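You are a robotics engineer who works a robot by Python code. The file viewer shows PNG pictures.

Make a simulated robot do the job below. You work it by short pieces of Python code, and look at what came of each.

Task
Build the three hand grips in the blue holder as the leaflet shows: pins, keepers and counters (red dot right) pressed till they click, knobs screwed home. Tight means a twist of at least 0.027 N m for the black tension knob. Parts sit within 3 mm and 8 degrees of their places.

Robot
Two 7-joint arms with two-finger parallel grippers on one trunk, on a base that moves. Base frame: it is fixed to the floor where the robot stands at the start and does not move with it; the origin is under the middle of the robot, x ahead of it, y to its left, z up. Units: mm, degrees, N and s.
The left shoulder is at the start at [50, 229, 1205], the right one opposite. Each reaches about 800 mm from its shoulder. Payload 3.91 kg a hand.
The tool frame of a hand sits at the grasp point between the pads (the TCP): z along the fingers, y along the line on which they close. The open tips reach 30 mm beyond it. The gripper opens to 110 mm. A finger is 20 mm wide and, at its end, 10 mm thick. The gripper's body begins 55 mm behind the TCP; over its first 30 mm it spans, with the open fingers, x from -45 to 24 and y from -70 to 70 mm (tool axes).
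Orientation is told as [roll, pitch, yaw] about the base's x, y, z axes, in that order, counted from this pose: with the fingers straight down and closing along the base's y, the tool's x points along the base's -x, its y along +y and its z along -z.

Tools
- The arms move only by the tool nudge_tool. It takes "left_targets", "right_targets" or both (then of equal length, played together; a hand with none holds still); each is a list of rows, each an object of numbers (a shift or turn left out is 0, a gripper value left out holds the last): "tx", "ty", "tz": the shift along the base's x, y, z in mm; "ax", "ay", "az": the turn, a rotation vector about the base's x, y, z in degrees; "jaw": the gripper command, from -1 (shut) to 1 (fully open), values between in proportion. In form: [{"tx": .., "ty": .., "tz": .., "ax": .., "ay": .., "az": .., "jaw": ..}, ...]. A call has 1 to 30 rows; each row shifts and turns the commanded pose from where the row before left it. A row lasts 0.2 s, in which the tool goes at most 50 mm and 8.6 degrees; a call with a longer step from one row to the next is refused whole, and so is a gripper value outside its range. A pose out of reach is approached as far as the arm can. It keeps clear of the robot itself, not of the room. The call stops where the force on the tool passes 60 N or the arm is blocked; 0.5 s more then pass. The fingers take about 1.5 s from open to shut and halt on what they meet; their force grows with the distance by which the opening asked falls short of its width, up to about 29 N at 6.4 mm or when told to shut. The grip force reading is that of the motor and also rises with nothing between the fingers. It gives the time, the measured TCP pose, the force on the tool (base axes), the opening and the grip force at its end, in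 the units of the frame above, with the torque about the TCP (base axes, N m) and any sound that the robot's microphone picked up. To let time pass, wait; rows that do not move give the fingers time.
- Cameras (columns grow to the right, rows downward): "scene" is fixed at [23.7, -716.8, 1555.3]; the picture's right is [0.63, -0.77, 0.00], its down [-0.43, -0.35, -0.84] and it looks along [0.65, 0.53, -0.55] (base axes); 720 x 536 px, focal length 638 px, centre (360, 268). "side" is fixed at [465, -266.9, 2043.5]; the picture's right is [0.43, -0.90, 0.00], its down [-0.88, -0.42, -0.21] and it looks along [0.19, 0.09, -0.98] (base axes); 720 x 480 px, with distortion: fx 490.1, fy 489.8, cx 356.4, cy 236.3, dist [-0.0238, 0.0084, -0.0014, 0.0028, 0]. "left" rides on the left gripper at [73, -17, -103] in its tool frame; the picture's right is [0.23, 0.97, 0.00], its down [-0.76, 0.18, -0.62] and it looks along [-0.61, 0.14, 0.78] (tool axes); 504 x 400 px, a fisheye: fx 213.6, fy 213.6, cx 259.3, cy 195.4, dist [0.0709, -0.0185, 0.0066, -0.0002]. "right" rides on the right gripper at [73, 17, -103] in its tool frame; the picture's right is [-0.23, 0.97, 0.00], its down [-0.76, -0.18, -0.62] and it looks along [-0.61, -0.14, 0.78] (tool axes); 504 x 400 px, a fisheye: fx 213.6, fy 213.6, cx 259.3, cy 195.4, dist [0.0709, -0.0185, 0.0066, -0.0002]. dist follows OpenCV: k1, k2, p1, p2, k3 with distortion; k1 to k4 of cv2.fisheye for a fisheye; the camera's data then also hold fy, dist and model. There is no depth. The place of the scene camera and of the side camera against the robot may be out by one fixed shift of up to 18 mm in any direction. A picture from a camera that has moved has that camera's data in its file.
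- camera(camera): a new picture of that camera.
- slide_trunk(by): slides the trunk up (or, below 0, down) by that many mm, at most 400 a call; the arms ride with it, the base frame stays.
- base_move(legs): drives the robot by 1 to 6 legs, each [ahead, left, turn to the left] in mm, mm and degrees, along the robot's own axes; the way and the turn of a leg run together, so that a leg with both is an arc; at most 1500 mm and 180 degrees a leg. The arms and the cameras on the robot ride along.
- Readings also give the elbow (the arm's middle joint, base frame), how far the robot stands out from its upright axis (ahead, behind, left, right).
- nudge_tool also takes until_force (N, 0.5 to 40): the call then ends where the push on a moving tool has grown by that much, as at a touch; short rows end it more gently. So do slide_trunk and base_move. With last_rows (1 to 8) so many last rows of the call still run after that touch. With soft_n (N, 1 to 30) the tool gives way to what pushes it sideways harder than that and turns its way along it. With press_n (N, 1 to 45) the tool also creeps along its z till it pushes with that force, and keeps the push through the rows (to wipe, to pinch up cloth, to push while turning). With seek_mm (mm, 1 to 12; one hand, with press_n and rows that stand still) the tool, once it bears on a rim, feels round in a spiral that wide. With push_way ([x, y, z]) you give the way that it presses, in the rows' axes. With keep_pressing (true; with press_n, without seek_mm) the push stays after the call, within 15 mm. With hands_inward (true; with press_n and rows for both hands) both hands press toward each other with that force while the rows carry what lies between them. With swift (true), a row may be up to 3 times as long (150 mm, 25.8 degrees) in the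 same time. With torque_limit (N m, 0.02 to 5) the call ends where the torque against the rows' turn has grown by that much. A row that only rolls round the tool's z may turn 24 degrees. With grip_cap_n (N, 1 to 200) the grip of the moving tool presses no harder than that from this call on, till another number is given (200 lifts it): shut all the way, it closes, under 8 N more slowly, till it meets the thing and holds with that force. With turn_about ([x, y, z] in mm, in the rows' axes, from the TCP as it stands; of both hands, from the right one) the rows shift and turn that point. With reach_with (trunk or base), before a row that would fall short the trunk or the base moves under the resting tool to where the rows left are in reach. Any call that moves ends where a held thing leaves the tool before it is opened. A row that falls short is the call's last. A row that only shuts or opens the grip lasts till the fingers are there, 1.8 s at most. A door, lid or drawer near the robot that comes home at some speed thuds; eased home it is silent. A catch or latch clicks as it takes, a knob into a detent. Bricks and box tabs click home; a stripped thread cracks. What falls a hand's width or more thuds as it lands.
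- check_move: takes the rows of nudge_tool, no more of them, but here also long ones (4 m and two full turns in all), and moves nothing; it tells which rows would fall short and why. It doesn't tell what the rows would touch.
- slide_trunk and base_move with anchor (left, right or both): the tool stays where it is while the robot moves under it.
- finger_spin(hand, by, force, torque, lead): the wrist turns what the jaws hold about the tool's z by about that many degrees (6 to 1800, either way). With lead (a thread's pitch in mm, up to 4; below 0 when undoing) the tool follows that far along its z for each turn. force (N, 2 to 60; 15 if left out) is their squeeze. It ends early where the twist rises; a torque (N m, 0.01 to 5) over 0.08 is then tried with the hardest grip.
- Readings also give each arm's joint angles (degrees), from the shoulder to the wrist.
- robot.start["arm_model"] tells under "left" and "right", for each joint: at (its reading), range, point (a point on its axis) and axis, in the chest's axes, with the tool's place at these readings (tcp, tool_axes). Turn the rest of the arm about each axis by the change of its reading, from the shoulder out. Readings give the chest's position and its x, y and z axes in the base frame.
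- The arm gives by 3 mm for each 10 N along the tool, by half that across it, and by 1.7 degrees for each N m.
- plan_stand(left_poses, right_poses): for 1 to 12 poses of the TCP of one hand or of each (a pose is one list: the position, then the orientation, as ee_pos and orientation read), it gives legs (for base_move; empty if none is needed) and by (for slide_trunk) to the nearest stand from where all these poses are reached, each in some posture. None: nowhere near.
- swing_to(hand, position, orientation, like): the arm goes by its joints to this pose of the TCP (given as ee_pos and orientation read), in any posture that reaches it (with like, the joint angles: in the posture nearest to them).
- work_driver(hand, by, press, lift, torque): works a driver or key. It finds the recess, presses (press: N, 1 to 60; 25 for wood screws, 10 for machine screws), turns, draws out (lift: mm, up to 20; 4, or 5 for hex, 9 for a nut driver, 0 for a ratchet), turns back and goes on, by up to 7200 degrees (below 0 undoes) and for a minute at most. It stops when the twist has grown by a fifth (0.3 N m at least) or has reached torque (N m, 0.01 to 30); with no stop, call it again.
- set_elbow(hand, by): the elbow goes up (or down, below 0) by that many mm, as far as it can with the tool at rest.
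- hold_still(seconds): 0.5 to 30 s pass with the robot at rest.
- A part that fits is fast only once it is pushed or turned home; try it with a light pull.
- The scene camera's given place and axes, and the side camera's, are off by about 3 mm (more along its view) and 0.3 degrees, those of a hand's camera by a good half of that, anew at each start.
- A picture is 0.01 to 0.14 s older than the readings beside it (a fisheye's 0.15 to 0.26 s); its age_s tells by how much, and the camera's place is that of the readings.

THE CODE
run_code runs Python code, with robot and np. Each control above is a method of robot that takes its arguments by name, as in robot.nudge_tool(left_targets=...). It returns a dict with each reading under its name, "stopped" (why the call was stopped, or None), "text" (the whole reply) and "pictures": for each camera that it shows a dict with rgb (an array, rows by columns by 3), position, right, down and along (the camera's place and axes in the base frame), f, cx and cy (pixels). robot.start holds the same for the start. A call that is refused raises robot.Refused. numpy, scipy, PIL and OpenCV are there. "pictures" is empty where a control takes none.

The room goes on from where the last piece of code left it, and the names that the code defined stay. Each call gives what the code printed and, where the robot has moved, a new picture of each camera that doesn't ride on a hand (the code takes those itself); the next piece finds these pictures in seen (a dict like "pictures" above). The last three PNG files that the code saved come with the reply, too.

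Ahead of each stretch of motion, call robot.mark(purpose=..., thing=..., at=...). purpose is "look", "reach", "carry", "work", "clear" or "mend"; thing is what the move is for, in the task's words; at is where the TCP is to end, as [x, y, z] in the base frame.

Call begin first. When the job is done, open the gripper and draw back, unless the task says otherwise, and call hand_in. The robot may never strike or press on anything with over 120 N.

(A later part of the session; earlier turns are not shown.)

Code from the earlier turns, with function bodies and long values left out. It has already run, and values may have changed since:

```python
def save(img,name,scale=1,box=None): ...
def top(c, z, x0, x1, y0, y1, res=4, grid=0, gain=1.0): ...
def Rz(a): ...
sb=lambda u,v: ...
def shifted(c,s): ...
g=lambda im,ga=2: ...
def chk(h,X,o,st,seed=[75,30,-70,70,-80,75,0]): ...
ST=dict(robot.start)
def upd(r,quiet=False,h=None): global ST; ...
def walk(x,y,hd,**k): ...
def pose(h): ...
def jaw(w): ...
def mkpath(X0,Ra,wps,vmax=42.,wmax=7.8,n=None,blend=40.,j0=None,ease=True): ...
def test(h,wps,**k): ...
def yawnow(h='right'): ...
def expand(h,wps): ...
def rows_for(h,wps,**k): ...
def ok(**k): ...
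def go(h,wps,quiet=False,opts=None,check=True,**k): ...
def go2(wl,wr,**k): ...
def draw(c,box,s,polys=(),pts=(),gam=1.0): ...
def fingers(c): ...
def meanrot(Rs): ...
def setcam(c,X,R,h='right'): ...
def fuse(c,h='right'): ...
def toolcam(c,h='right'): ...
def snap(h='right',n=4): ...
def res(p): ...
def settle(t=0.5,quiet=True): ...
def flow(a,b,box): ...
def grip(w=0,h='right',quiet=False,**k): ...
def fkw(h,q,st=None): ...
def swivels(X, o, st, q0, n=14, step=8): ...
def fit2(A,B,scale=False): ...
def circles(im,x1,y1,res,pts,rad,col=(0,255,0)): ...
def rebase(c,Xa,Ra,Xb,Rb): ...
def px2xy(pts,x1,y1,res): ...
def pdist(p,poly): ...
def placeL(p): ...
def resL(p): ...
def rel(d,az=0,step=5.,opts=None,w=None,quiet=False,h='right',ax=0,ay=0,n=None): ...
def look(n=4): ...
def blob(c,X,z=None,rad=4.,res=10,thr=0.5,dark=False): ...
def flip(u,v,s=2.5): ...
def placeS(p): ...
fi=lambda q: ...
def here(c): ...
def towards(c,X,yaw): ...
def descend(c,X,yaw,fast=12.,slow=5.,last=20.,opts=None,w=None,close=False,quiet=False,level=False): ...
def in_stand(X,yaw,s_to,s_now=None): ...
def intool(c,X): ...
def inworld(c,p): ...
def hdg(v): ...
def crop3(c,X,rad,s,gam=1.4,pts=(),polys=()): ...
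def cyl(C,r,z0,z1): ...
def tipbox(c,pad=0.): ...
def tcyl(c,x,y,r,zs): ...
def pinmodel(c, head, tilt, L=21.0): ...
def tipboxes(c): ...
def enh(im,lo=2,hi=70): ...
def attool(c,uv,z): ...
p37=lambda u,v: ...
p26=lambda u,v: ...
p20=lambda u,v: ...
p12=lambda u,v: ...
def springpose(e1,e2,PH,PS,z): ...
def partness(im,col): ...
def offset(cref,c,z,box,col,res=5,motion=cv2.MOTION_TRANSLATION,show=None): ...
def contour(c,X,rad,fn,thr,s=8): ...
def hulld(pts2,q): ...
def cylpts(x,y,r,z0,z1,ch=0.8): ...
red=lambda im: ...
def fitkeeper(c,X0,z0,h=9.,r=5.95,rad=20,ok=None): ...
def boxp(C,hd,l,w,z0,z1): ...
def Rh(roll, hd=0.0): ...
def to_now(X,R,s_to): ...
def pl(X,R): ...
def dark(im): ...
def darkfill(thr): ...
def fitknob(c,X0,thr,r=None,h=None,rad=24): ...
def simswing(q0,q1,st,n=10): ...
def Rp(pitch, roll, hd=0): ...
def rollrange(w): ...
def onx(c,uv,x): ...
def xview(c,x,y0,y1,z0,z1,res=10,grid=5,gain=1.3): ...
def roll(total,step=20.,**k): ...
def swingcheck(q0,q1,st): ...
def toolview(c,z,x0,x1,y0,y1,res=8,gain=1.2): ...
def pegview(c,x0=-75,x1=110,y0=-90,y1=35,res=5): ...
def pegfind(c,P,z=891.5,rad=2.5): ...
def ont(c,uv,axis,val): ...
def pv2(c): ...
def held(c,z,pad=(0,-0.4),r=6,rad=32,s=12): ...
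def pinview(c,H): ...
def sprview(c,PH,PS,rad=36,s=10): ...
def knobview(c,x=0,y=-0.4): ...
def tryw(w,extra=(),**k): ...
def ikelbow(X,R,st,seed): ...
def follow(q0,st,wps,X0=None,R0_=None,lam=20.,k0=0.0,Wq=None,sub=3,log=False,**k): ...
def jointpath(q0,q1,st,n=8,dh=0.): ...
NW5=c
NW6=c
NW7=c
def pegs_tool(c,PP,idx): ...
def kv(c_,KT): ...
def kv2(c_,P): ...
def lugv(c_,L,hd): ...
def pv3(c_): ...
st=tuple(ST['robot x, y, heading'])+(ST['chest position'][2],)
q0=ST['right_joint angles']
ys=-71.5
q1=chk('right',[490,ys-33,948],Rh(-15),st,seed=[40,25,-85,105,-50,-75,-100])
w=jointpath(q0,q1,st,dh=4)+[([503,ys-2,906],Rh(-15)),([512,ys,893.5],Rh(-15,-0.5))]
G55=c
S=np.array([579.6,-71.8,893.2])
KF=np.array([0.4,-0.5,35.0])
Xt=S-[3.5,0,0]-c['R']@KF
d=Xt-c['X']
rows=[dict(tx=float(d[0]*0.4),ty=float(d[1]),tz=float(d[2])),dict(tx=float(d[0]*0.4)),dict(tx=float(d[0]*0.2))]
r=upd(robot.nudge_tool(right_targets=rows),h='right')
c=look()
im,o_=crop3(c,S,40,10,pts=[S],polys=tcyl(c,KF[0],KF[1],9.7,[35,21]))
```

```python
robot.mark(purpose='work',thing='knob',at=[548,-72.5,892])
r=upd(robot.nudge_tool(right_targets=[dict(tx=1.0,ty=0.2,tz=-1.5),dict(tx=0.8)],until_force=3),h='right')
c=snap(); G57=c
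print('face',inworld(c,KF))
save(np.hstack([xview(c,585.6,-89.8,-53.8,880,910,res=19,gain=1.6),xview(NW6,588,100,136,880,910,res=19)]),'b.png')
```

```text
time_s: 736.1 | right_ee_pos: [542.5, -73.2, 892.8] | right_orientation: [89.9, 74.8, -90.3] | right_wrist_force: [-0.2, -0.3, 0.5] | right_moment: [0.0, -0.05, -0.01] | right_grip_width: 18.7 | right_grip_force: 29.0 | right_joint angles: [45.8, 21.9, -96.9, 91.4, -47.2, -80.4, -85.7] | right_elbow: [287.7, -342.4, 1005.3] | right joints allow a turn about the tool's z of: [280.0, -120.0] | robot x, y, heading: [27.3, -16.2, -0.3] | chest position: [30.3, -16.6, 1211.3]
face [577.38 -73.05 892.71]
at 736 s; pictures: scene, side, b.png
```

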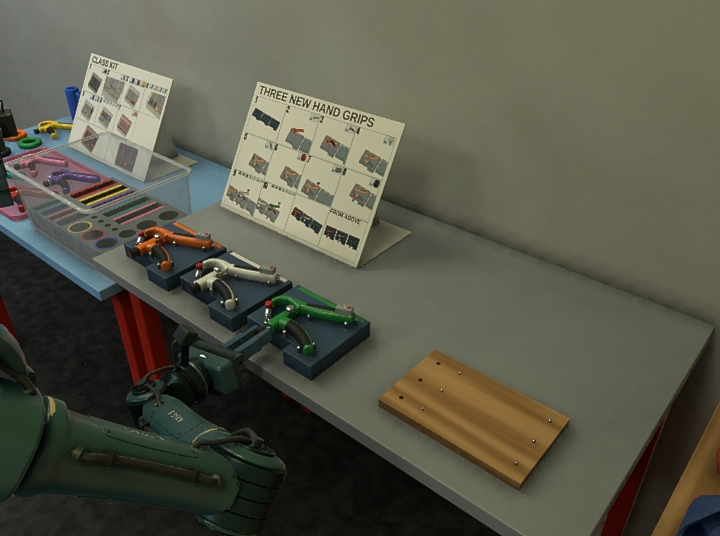

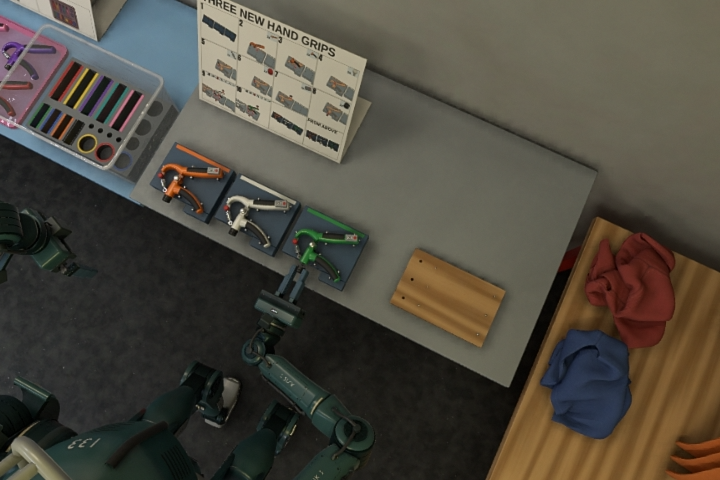

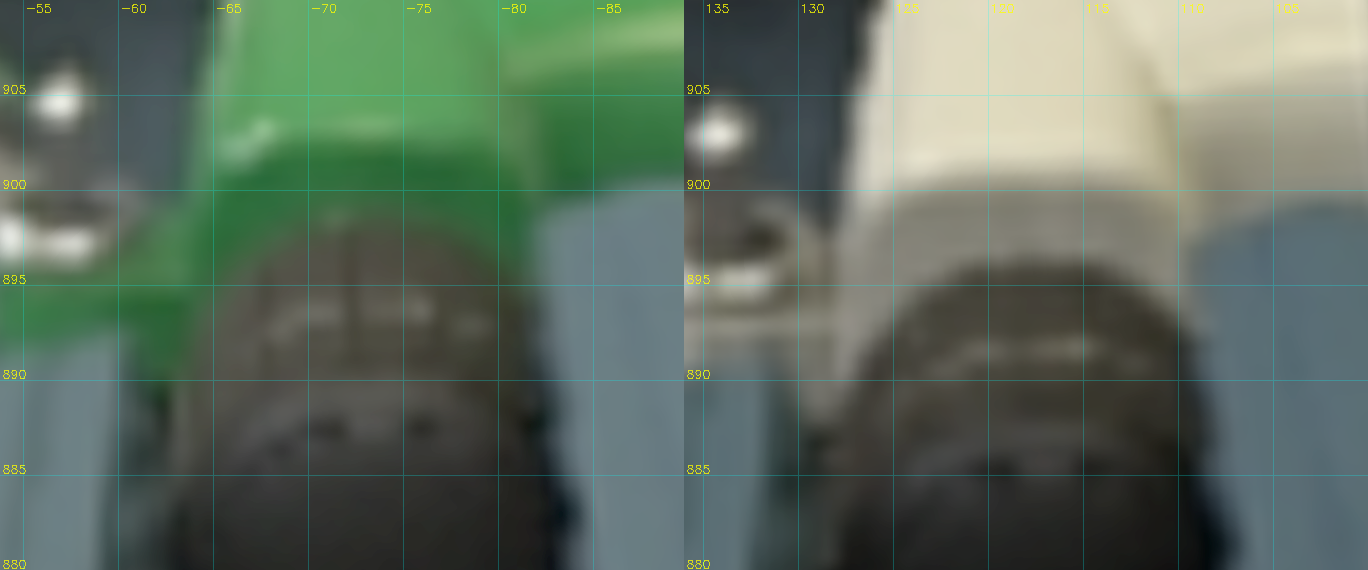

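```python
rows=[dict(tx=1.2,ty=0.1,tz=0.5)]+[dict(tx=1.3)]*6
r=upd(robot.nudge_tool(right_targets=rows,until_force=3),h='right'); print(r['stopped'])
c=look(); G58=c
print('face',inworld(c,KF))
save(np.hstack([xview(c,585.6,-89.8,-53.8,880,910,res=19,gain=1.6),xview(NW7,588,100,136,880,910,res=19)]),'b.png')
```

```text
time_s: 737.8 | right_ee_pos: [543.3, -72.3, 894.3] | right_orientation: [89.9, 74.9, -90.2] | right_wrist_force: [-1.1, 0.0, -0.1] | right_moment: [0.03, -0.01, 0.02] | right_grip_width: 18.7 | right_grip_force: 28.5 | right_joint angles: [46.0, 21.8, -96.6, 91.3, -47.0, -80.1, -85.8] | right_elbow: [287.7, -342.4, 1005.3] | right joints allow a turn about the tool's z of: [280.0, -120.0] | robot x, y, heading: [27.3, -16.2, -0.3] | chest position: [30.1, -16.5, 1211.3] | stopped in row 6 (right hand): the force on the tool changed by as much as was asked; the commanded pose now lies on the row's line, as far along as the tool got
stopped in row 6 (right hand): the force on the tool changed by as much as was asked; the commanded pose now lies on the row's line, as far along as the tool got
hand [544.45 -72.02 893.38] [ 89.72  74.86 -90.44] F [-0.65, -0.09, 0.32]
face [579.45 -71.53 893.59]
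at 738 s; pictures: scene, side, b.png
```

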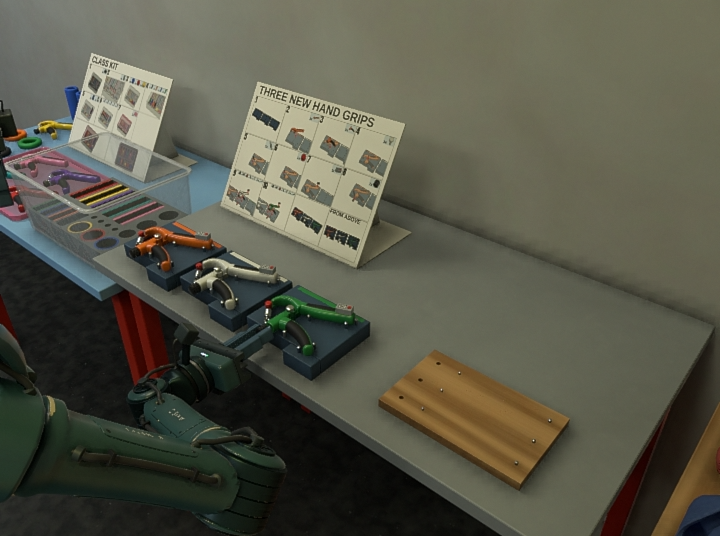

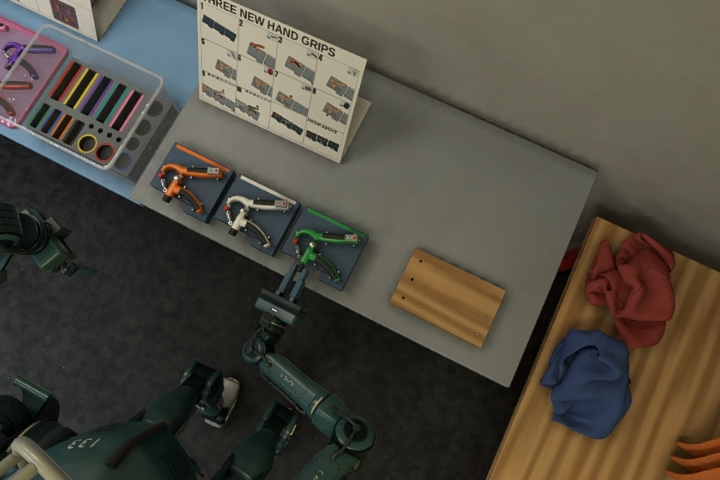

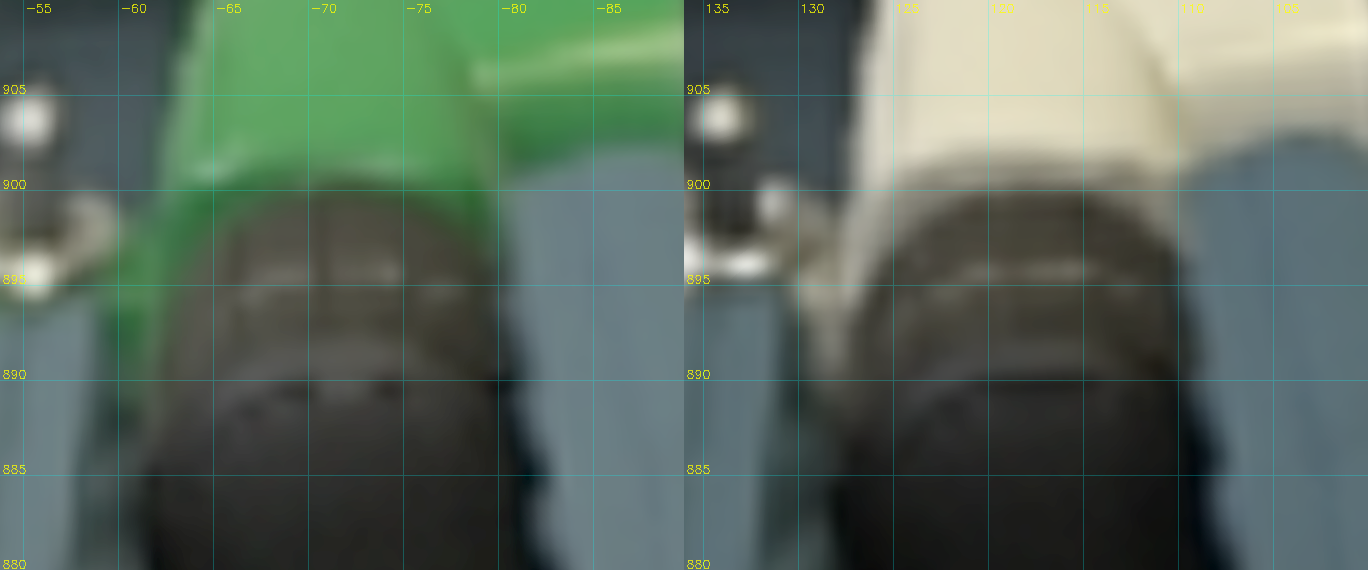

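```python
r=upd(robot.nudge_tool(right_targets=[dict(tx=-0.8,tz=-0.7),dict(tz=-0.9)]),h='right')
c=look(); G59=c
print('face',inworld(c,KF))
save(np.hstack([xview(c,585.6,-89.8,-53.8,880,910,res=19,gain=1.6),xview(G57,585.6,-89.8,-53.8,880,910,res=19,gain=1.6)]),'b.png')
```

```text
time_s: 738.9 | right_ee_pos: [545.2, -72.7, 891.4] | right_orientation: [89.9, 74.9, -90.2] | right_wrist_force: [0.3, -0.1, -0.9] | right_moment: [-0.01, 0.02, 0.01] | right_grip_width: 18.7 | right_grip_force: 29.7 | right_joint angles: [45.8, 21.7, -96.7, 90.8, -47.2, -80.0, -85.5] | right_elbow: [287.8, -342.5, 1007.1] | right joints allow a turn about the tool's z of: [280.0, -120.0] | robot x, y, heading: [27.3, -16.2, -0.3] | chest position: [30.2, -16.6, 1211.3]
hand [544.72 -72.16 890.46] [ 89.86  74.95 -90.41] F [0.0, -0.26, -0.29]
face [579.72 -71.74 890.7 ]
at 739 s; pictures: scene, side, b.png
```

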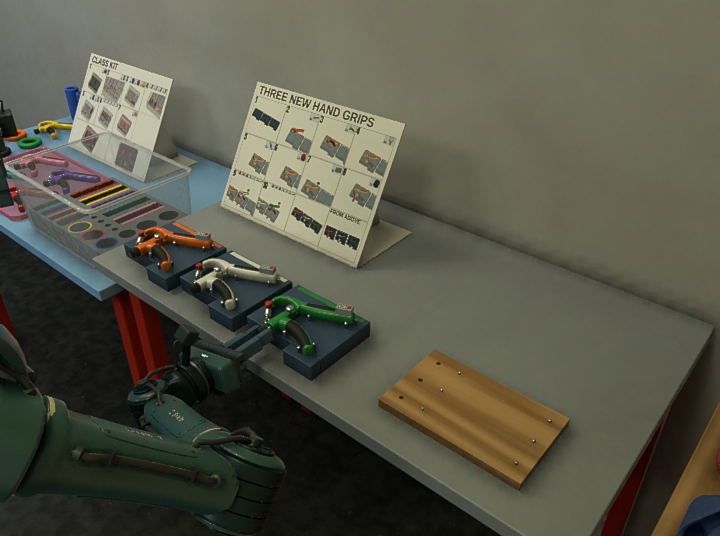

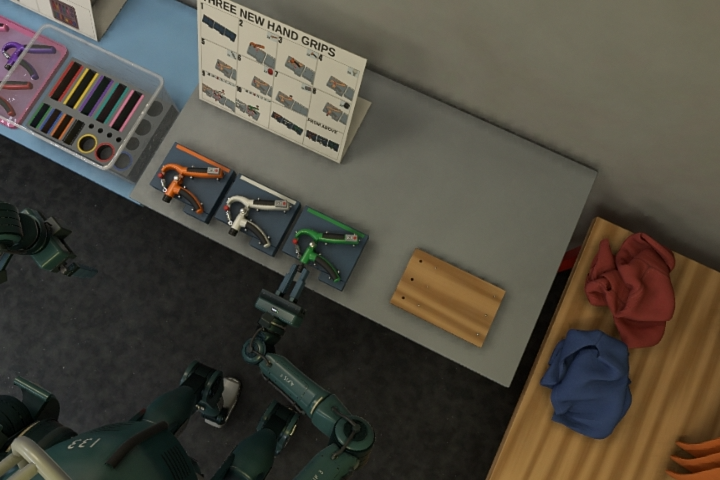

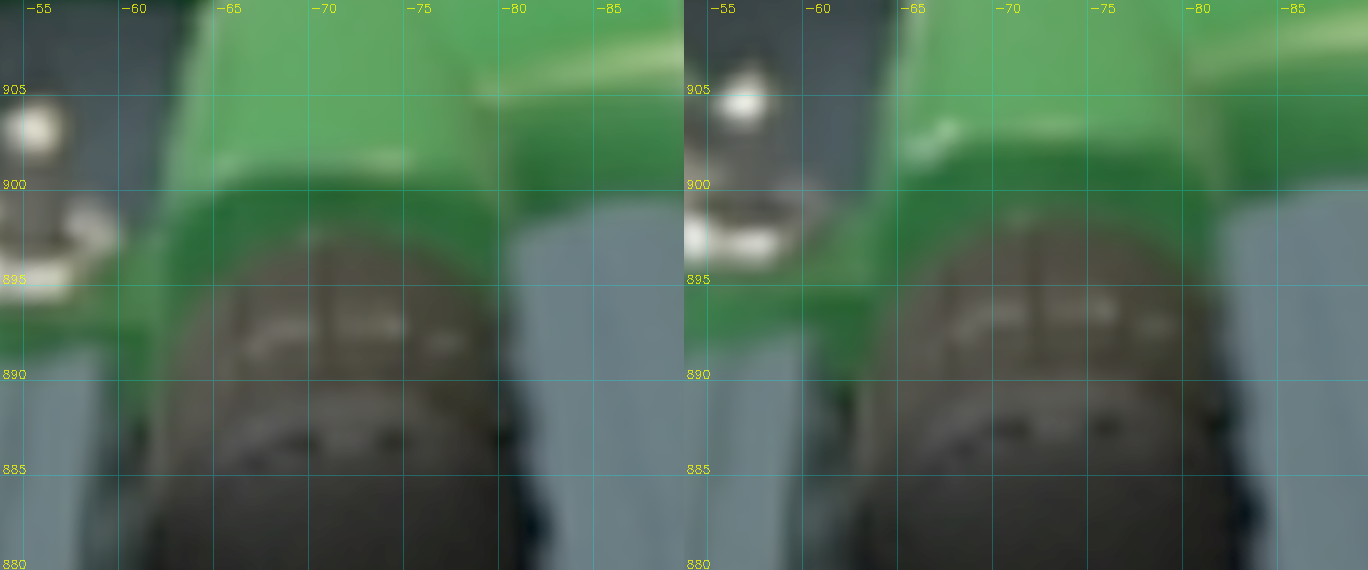

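```python
r=upd(robot.nudge_tool(right_targets=[dict(tx=1.1)]*7,until_force=3),h='right'); print(r['stopped'])
c=look(); G60=c
print('face',inworld(c,KF))
save(np.hstack([xview(c,585.6,-89.8,-53.8,880,910,res=19,gain=1.6),xview(NW7,588,100,136,880,910,res=19)]),'b.png')
```

```text
time_s: 741.0 | right_ee_pos: [547.9, -72.8, 890.6] | right_orientation: [89.8, 74.8, -90.6] | right_wrist_force: [-0.7, 0.7, 0.2] | right_moment: [0.0, 0.0, -0.05] | right_grip_width: 18.7 | right_grip_force: 28.6 | right_joint angles: [46.0, 21.6, -96.5, 90.4, -47.0, -79.6, -85.5] | right_elbow: [290.1, -342.5, 1005.5] | right joints allow a turn about the tool's z of: [280.0, -120.0] | robot x, y, heading: [27.3, -16.2, -0.3] | chest position: [30.1, -16.5, 1211.3] | stopped in row 5 (right hand): the force on the tool changed by as much as was asked; the commanded pose now lies on the row's line, as far along as the tool got
stopped in row 5 (right hand): the force on the tool changed by as much as was asked; the commanded pose now lies on the row's line, as far along as the tool got
hand [547.54 -72.91 890.82] [ 89.68  74.91 -90.66] F [-1.3, 0.69, -0.35]
face [582.54 -72.53 891.03]
at 742 s; pictures: scene, side, b.png
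```

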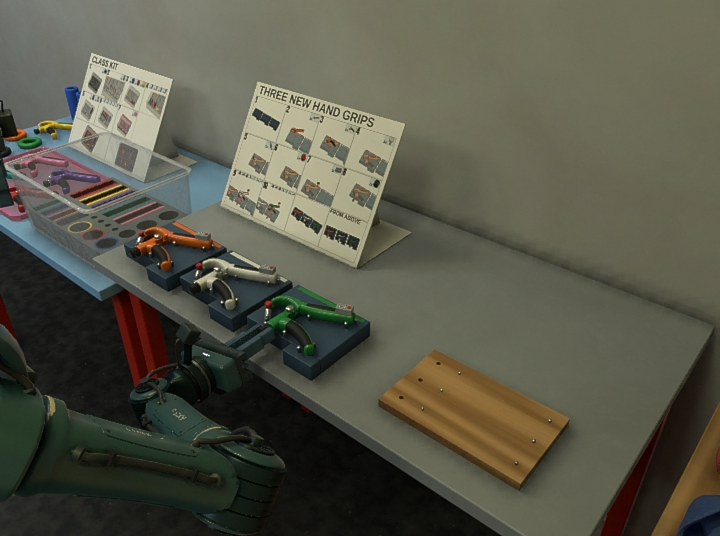

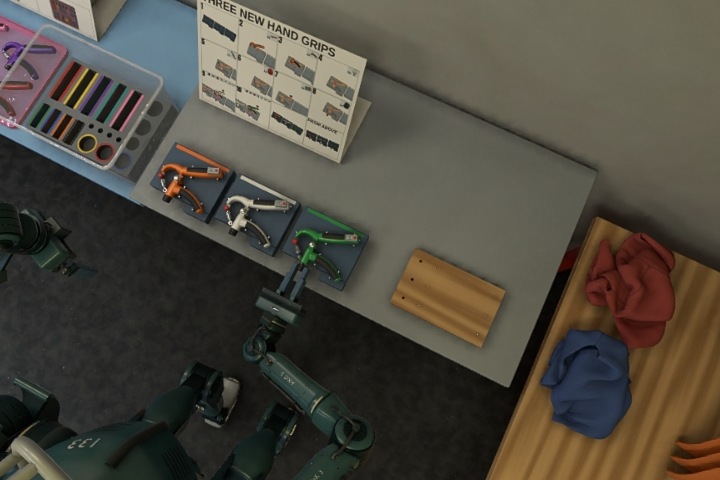

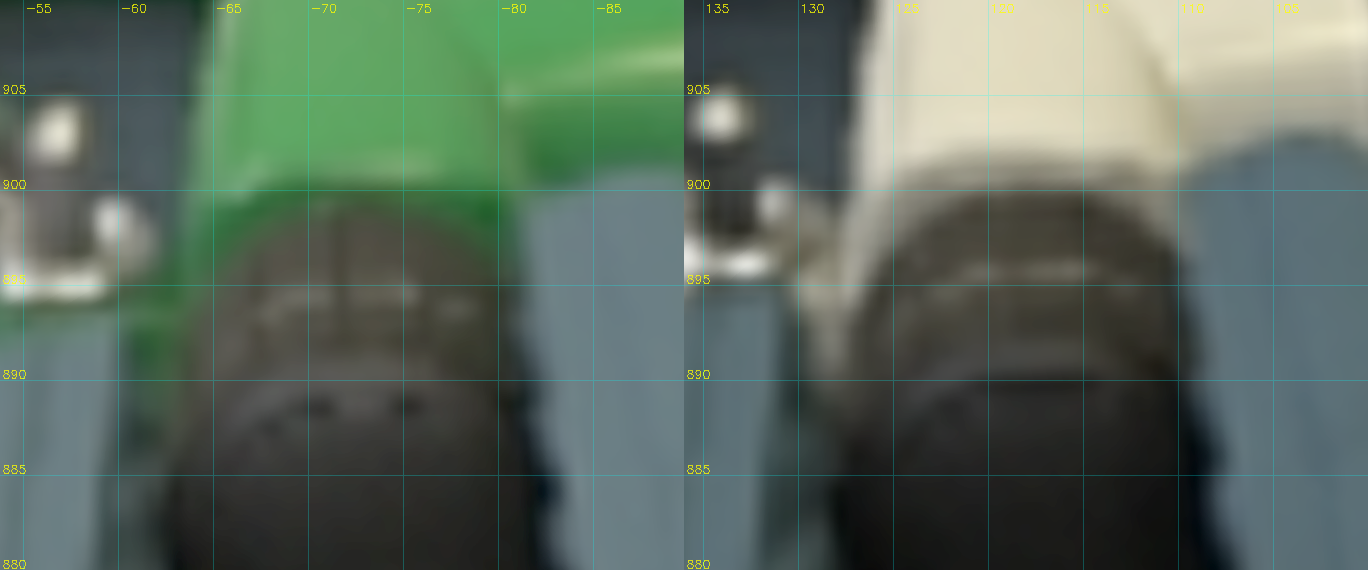

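```python
ta=[float(v) for v in c['R']@np.array([0.3,-0.45,0])]
r=roll(225,step=15,press_n=4,torque_limit=0.08,turn_about=ta)
c=look(); print('face',inworld(c,KF))
if not r['stopped']:
    r=upd(robot.nudge_tool(right_targets=[dict(tx=-0.8)]*8,until_force=7.5),h='right'); print(r['stopped'])
    c=look(); print('face',inworld(c,KF))
```

```text
time_s: 745.0 | right_ee_pos: [549.7, -72.9, 893.1] | right_orientation: [90.0, -60.1, -90.3] | right_wrist_force: [-4.2, 1.8, 1.9] | right_moment: [0.0, -0.08, -0.09] | right_grip_width: 18.7 | right_grip_force: 29.8 | right_joint angles: [14.2, 12.9, -52.8, 90.4, -71.7, -51.1, 121.2] | right_elbow: [162.9, -300.8, 918.2] | right joints allow a turn about the tool's z of: [50.0, -340.0] | robot x, y, heading: [27.3, -16.1, -0.3] | chest position: [29.8, -16.5, 1211.3]
hand [549.64 -72.51 893.31] [ 90.45 -59.77 -90.94] F [-3.61, -0.19, 1.73]
face [584.64 -73.08 892.85]
time_s: 747.4 | right_ee_pos: [546.6, -72.6, 893.1] | right_orientation: [90.4, -60.0, -90.4] | right_wrist_force: [4.3, -1.7, 2.4] | right_moment: [0.03, -0.15, 0.14] | right_grip_width: 18.7 | right_grip_force: 29.2 | right_joint angles: [13.8, 13.2, -52.9, 90.8, -72.4, -51.0, 121.7] | right_elbow: [161.6, -303.4, 917.0] | right joints allow a turn about the tool's z of: [50.0, -340.0] | robot x, y, heading: [27.3, -16.2, -0.3] | chest position: [29.8, -16.5, 1211.5]
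None
hand [545.72 -73.15 892.93] [ 90.31 -59.94 -90.28] F [4.06, -1.82, 2.48]
face [580.72 -73.38 892.43]
at 748 s; pictures: scene, side
```

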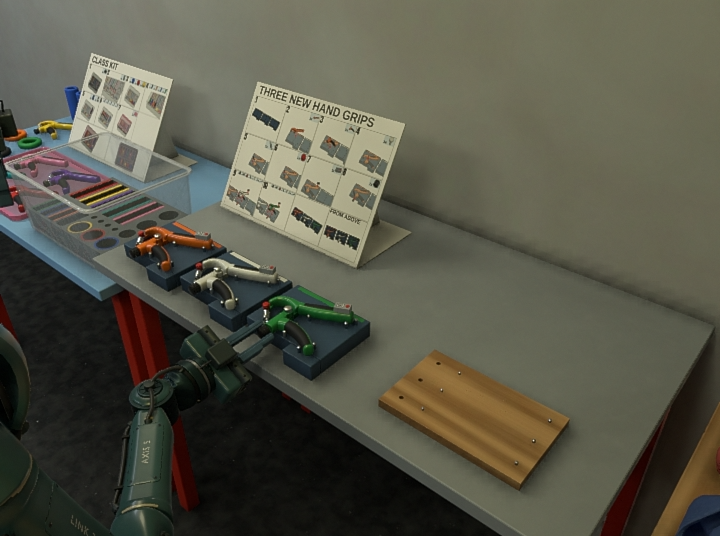

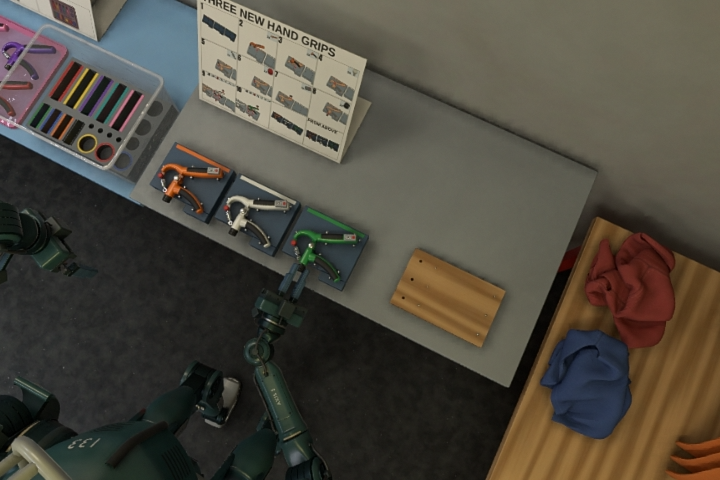

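```python
r=upd(robot.nudge_tool(right_targets=[dict(tx=1.6,ty=-0.2,tz=0.2),dict(tx=1.3,ty=-0.1),dict(jaw=jaw(27))]),h='right'); print(r['stopped'])
r=upd(robot.set_elbow(hand='right',by=90),h='right')
c=look()
im,o_=crop3(c,inworld(c,[0,0,28]),45,9,gam=1.8,polys=tcyl(c,0,-0.4,9.7,[35,21]))
save(im,'a.png')
```

```text
time_s: 748.8 | right_ee_pos: [546.6, -70.8, 892.5] | right_orientation: [90.0, -59.9, -90.5] | right_wrist_force: [-0.4, 0.1, 0.8] | right_moment: [0.0, 0.01, -0.03] | right_grip_width: 26.8 | right_grip_force: 0.2 | right_joint angles: [13.8, 12.6, -52.8, 90.5, -72.2, -51.3, 121.3] | right_elbow: [161.1, -299.1, 917.6] | right joints allow a turn about the tool's z of: [50.0, -340.0] | robot x, y, heading: [27.3, -16.1, -0.3] | chest position: [29.6, -16.4, 1211.5]
None
time_s: 750.3 | right_ee_pos: [547.2, -72.5, 893.0] | right_orientation: [90.3, -60.1, -90.7] | right_wrist_force: [0.2, -0.5, -1.0] | right_moment: [0.01, -0.05, 0.01] | right_grip_width: 26.8 | right_grip_force: 0.0 | right_joint angles: [47.1, 21.4, -97.8, 90.6, -46.1, -80.7, 140.1] | right_elbow: [293.5, -339.5, 1007.2] | robot x, y, heading: [27.3, -16.2, -0.3] | chest position: [29.9, -16.2, 1210.1]
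hand [546.64 -71.97 892.78] [ 89.97 -59.95 -90.47] F [0.19, 0.16, -0.19]
at 751 s; pictures: scene, side, a.png
```

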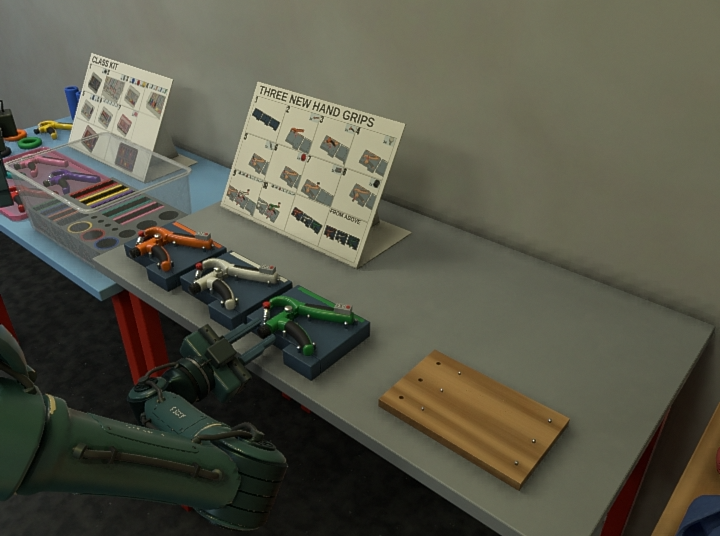

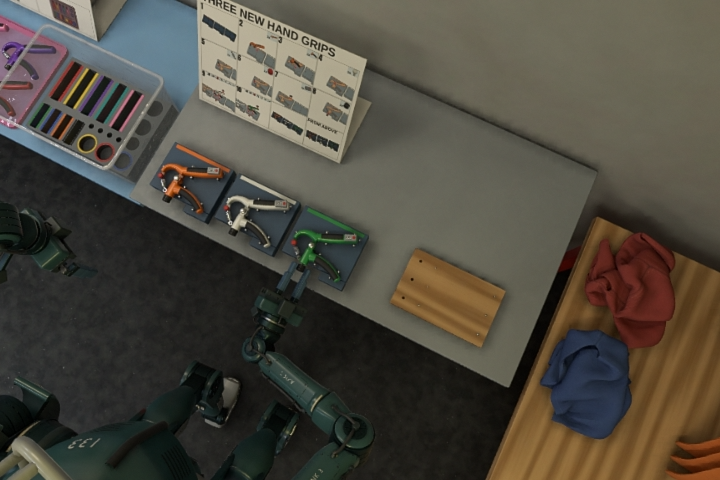

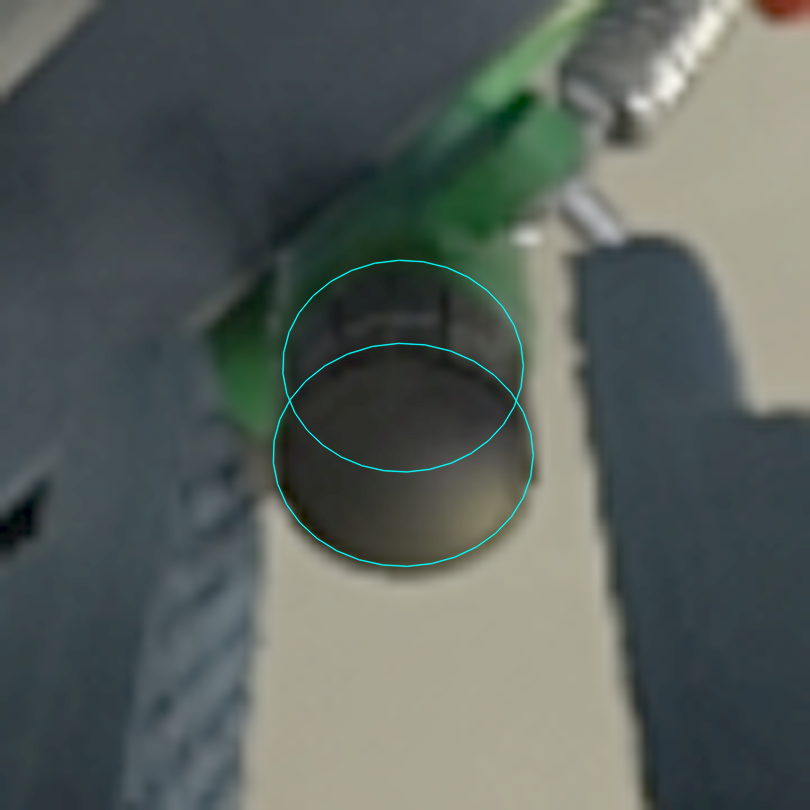

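```python
robot.mark(purpose='work',thing='knob',at=[549.5,-72.2,892.8])
r=robot.finger_spin(hand='right',by=1800,force=12,torque=0.045,lead=0.8)
upd(r,h='right'); print('STOP:',r['stopped'])
c=snap()
im,o_=crop3(c,inworld(c,[0,0,28]),45,9,gam=1.8,polys=tcyl(c,0,-0.4,9.7,[35,21]))
save(im,'a.png'); print(c['X'])
```

```text
time_s: 822.2 | right_ee_pos: [550.7, -71.4, 893.7] | right_orientation: [81.6, 89.5, -98.7] | right_wrist_force: [-0.1, -0.5, -0.3] | right_mean force: [0.02, 0.19, 0.03] | right_moment: [-0.03, 0.0, 0.0] | right_grip_width: 31.0 | right_grip_force: 0.0 | right_joint angles: [45.2, 21.6, -94.8, 90.2, -47.6, -78.3, -71.9] | right_elbow: [285.1, -341.3, 1000.3] | robot x, y, heading: [27.3, -16.2, -0.3] | chest position: [29.5, -15.5, 1210.5] | fingers rolled: 1049.0 | strokes: 7
STOP: None
[550.73 -71.46 893.79]
at 822 s; pictures: scene, side, a.png
```

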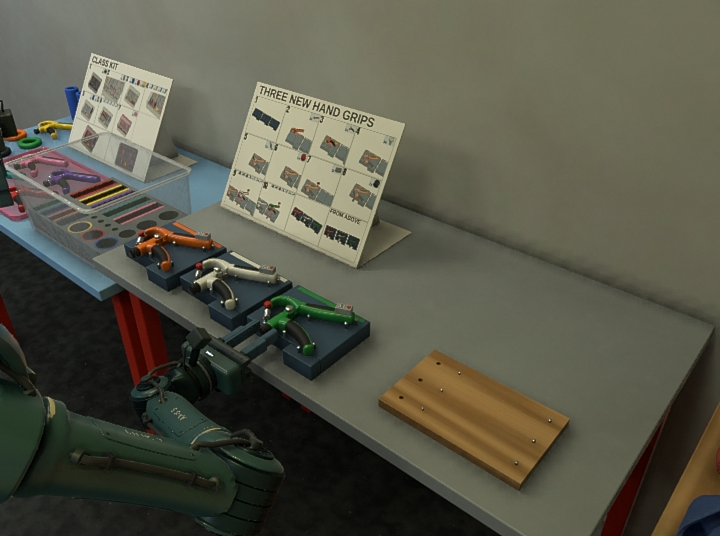

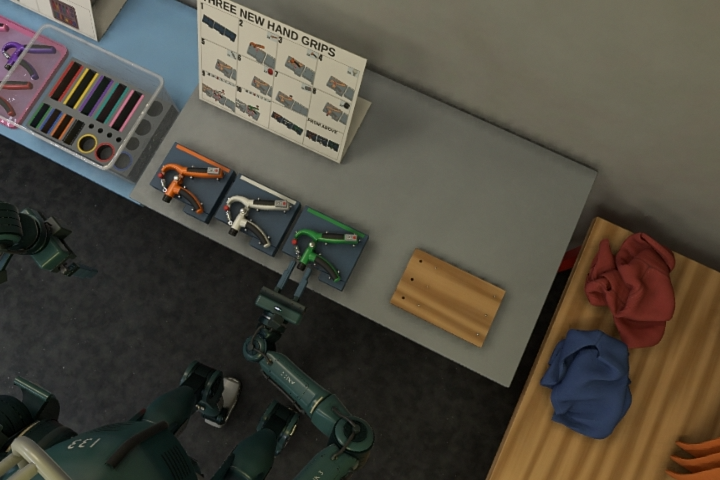

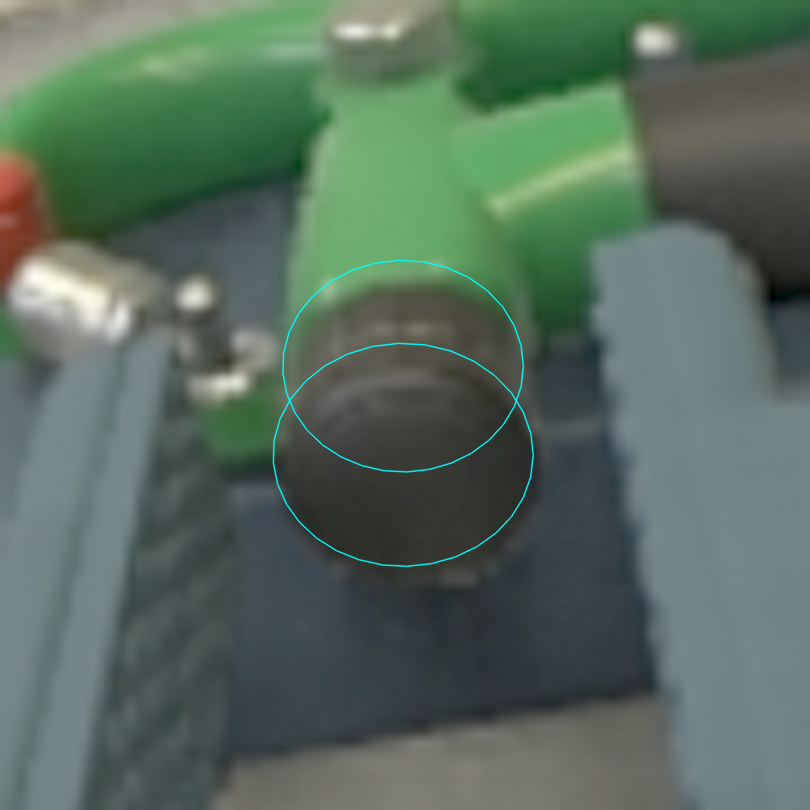

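```python
r=upd(robot.nudge_tool(right_targets=[dict(tx=-0.7,ty=-0.3,tz=-0.9)]),quiet=True)
r=robot.finger_spin(hand='right',by=900,force=12,torque=0.045,lead=0.8)
upd(r,h='right'); print('STOP:',r['stopped'])
c=snap()
im,o_=crop3(c,inworld(c,[0,0,28]),45,9,gam=1.8,polys=tcyl(c,0,-0.4,9.7,[35,21]))
save(im,'a.png'); print(c['X'])
```

```text
time_s: 837.7 | right_ee_pos: [550.3, -71.2, 893.2] | right_orientation: [-89.9, -22.1, 89.8] | right_wrist_force: [-0.1, 0.5, -0.3] | right_mean force: [0.03, -0.21, 0.0] | right_moment: [0.02, 0.01, -0.03] | right_grip_width: 31.0 | right_grip_force: 0.1 | right_joint angles: [23.3, 18.0, -65.6, 90.4, -64.0, -60.5, 27.9] | right_elbow: [205.5, -325.0, 935.0] | robot x, y, heading: [27.3, -16.2, -0.3] | chest position: [29.5, -15.5, 1210.5] | fingers rolled: 165.0 | strokes: 3 | stopped: the twist at the wrist rose to the torque asked for
STOP: the twist at the wrist rose to the torque asked for
[549.68 -71.66 893.53]
at 838 s; pictures: scene, side, a.png
```

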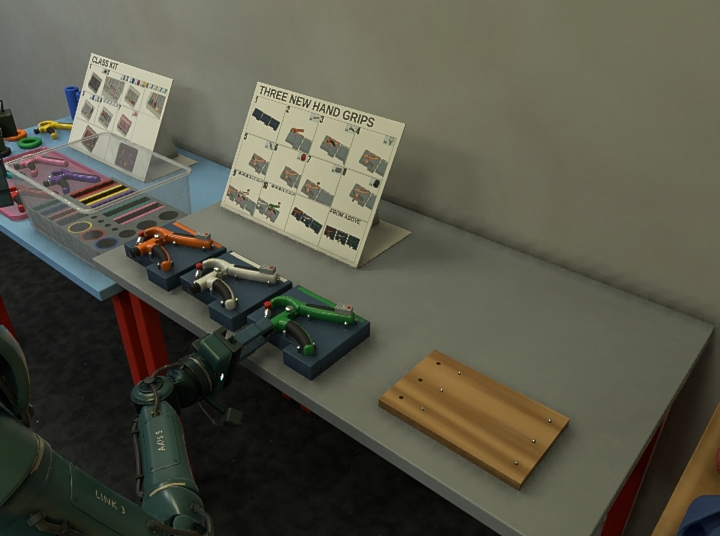

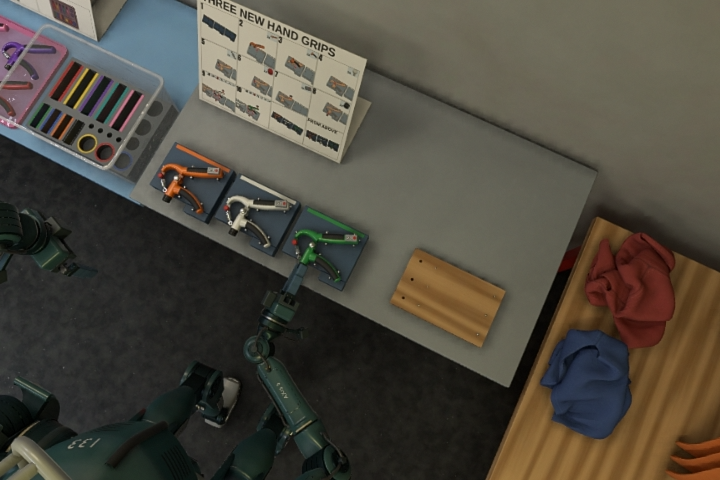

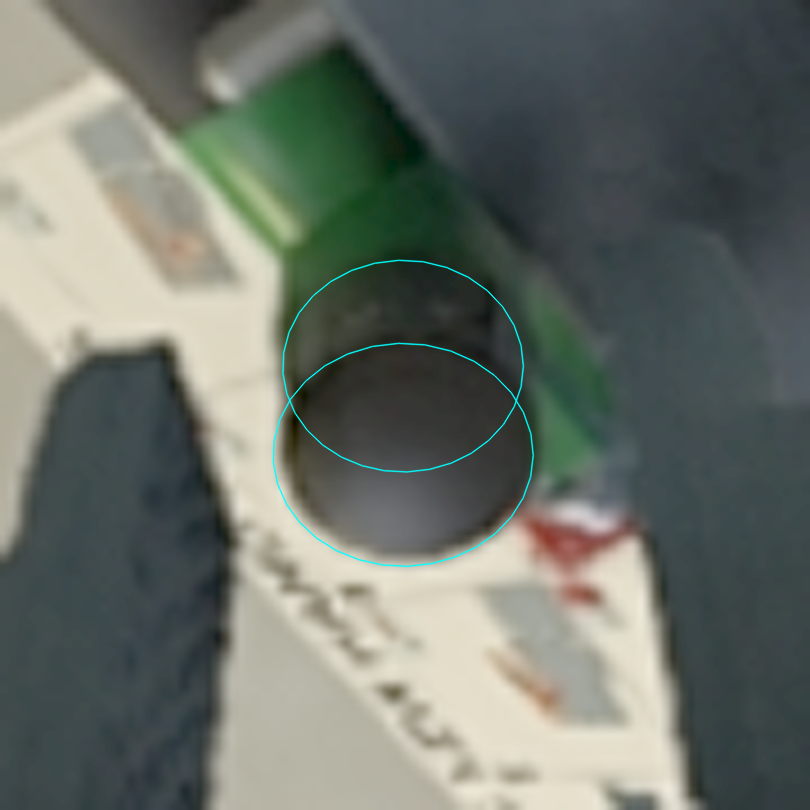

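```python
X=c['X']; R=c['R']
robot.mark(purpose='clear',thing='knob',at=[470.,-72.,965.])
w=[([X[0]-32,X[1],X[2]],R,40),([492,-72,925],Rh(60),50),([470,-72,965],Rh(-5),60)]
test('right',w,vmax=22,wmax=7.5)
r=go('right',w,vmax=22,wmax=7.5)
c=look(); GF=c
save(c['rgb'],'a.png',2.6)
D5=snap('side',6); Sc5=snap('scene',6)
save(top(D5,895,555,730,-190,380,res=2.6,grid=0,gain=1.3),'b.png')
save(Sc5['rgb'][205:385,110:380],'c.png',5.4)
```

```text
19 rows: every row is in reach
time_s: 842.0 | right_ee_pos: [470.7, -74.1, 962.6] | right_orientation: [91.8, 84.6, -88.3] | right_wrist_force: [-0.6, 0.1, -0.4] | right_moment: [-0.01, -0.01, -0.04] | right_grip_width: 59.9 | right_grip_force: 0.1 | right_joint angles: [34.1, 27.2, -84.7, 114.6, -53.7, -84.3, -96.0] | right_elbow: [236.0, -373.1, 974.7] | right joints allow a turn about the tool's z of: [260.0, -130.0] | robot x, y, heading: [27.3, -16.2, -0.3] | chest position: [29.5, -15.5, 1210.2]
hand [470.45 -73.09 962.41] [ 91.62  84.82 -88.4 ] F [0.17, 0.25, 0.2]
at 842 s; pictures: scene, side, a.png, b.png, c.png
```

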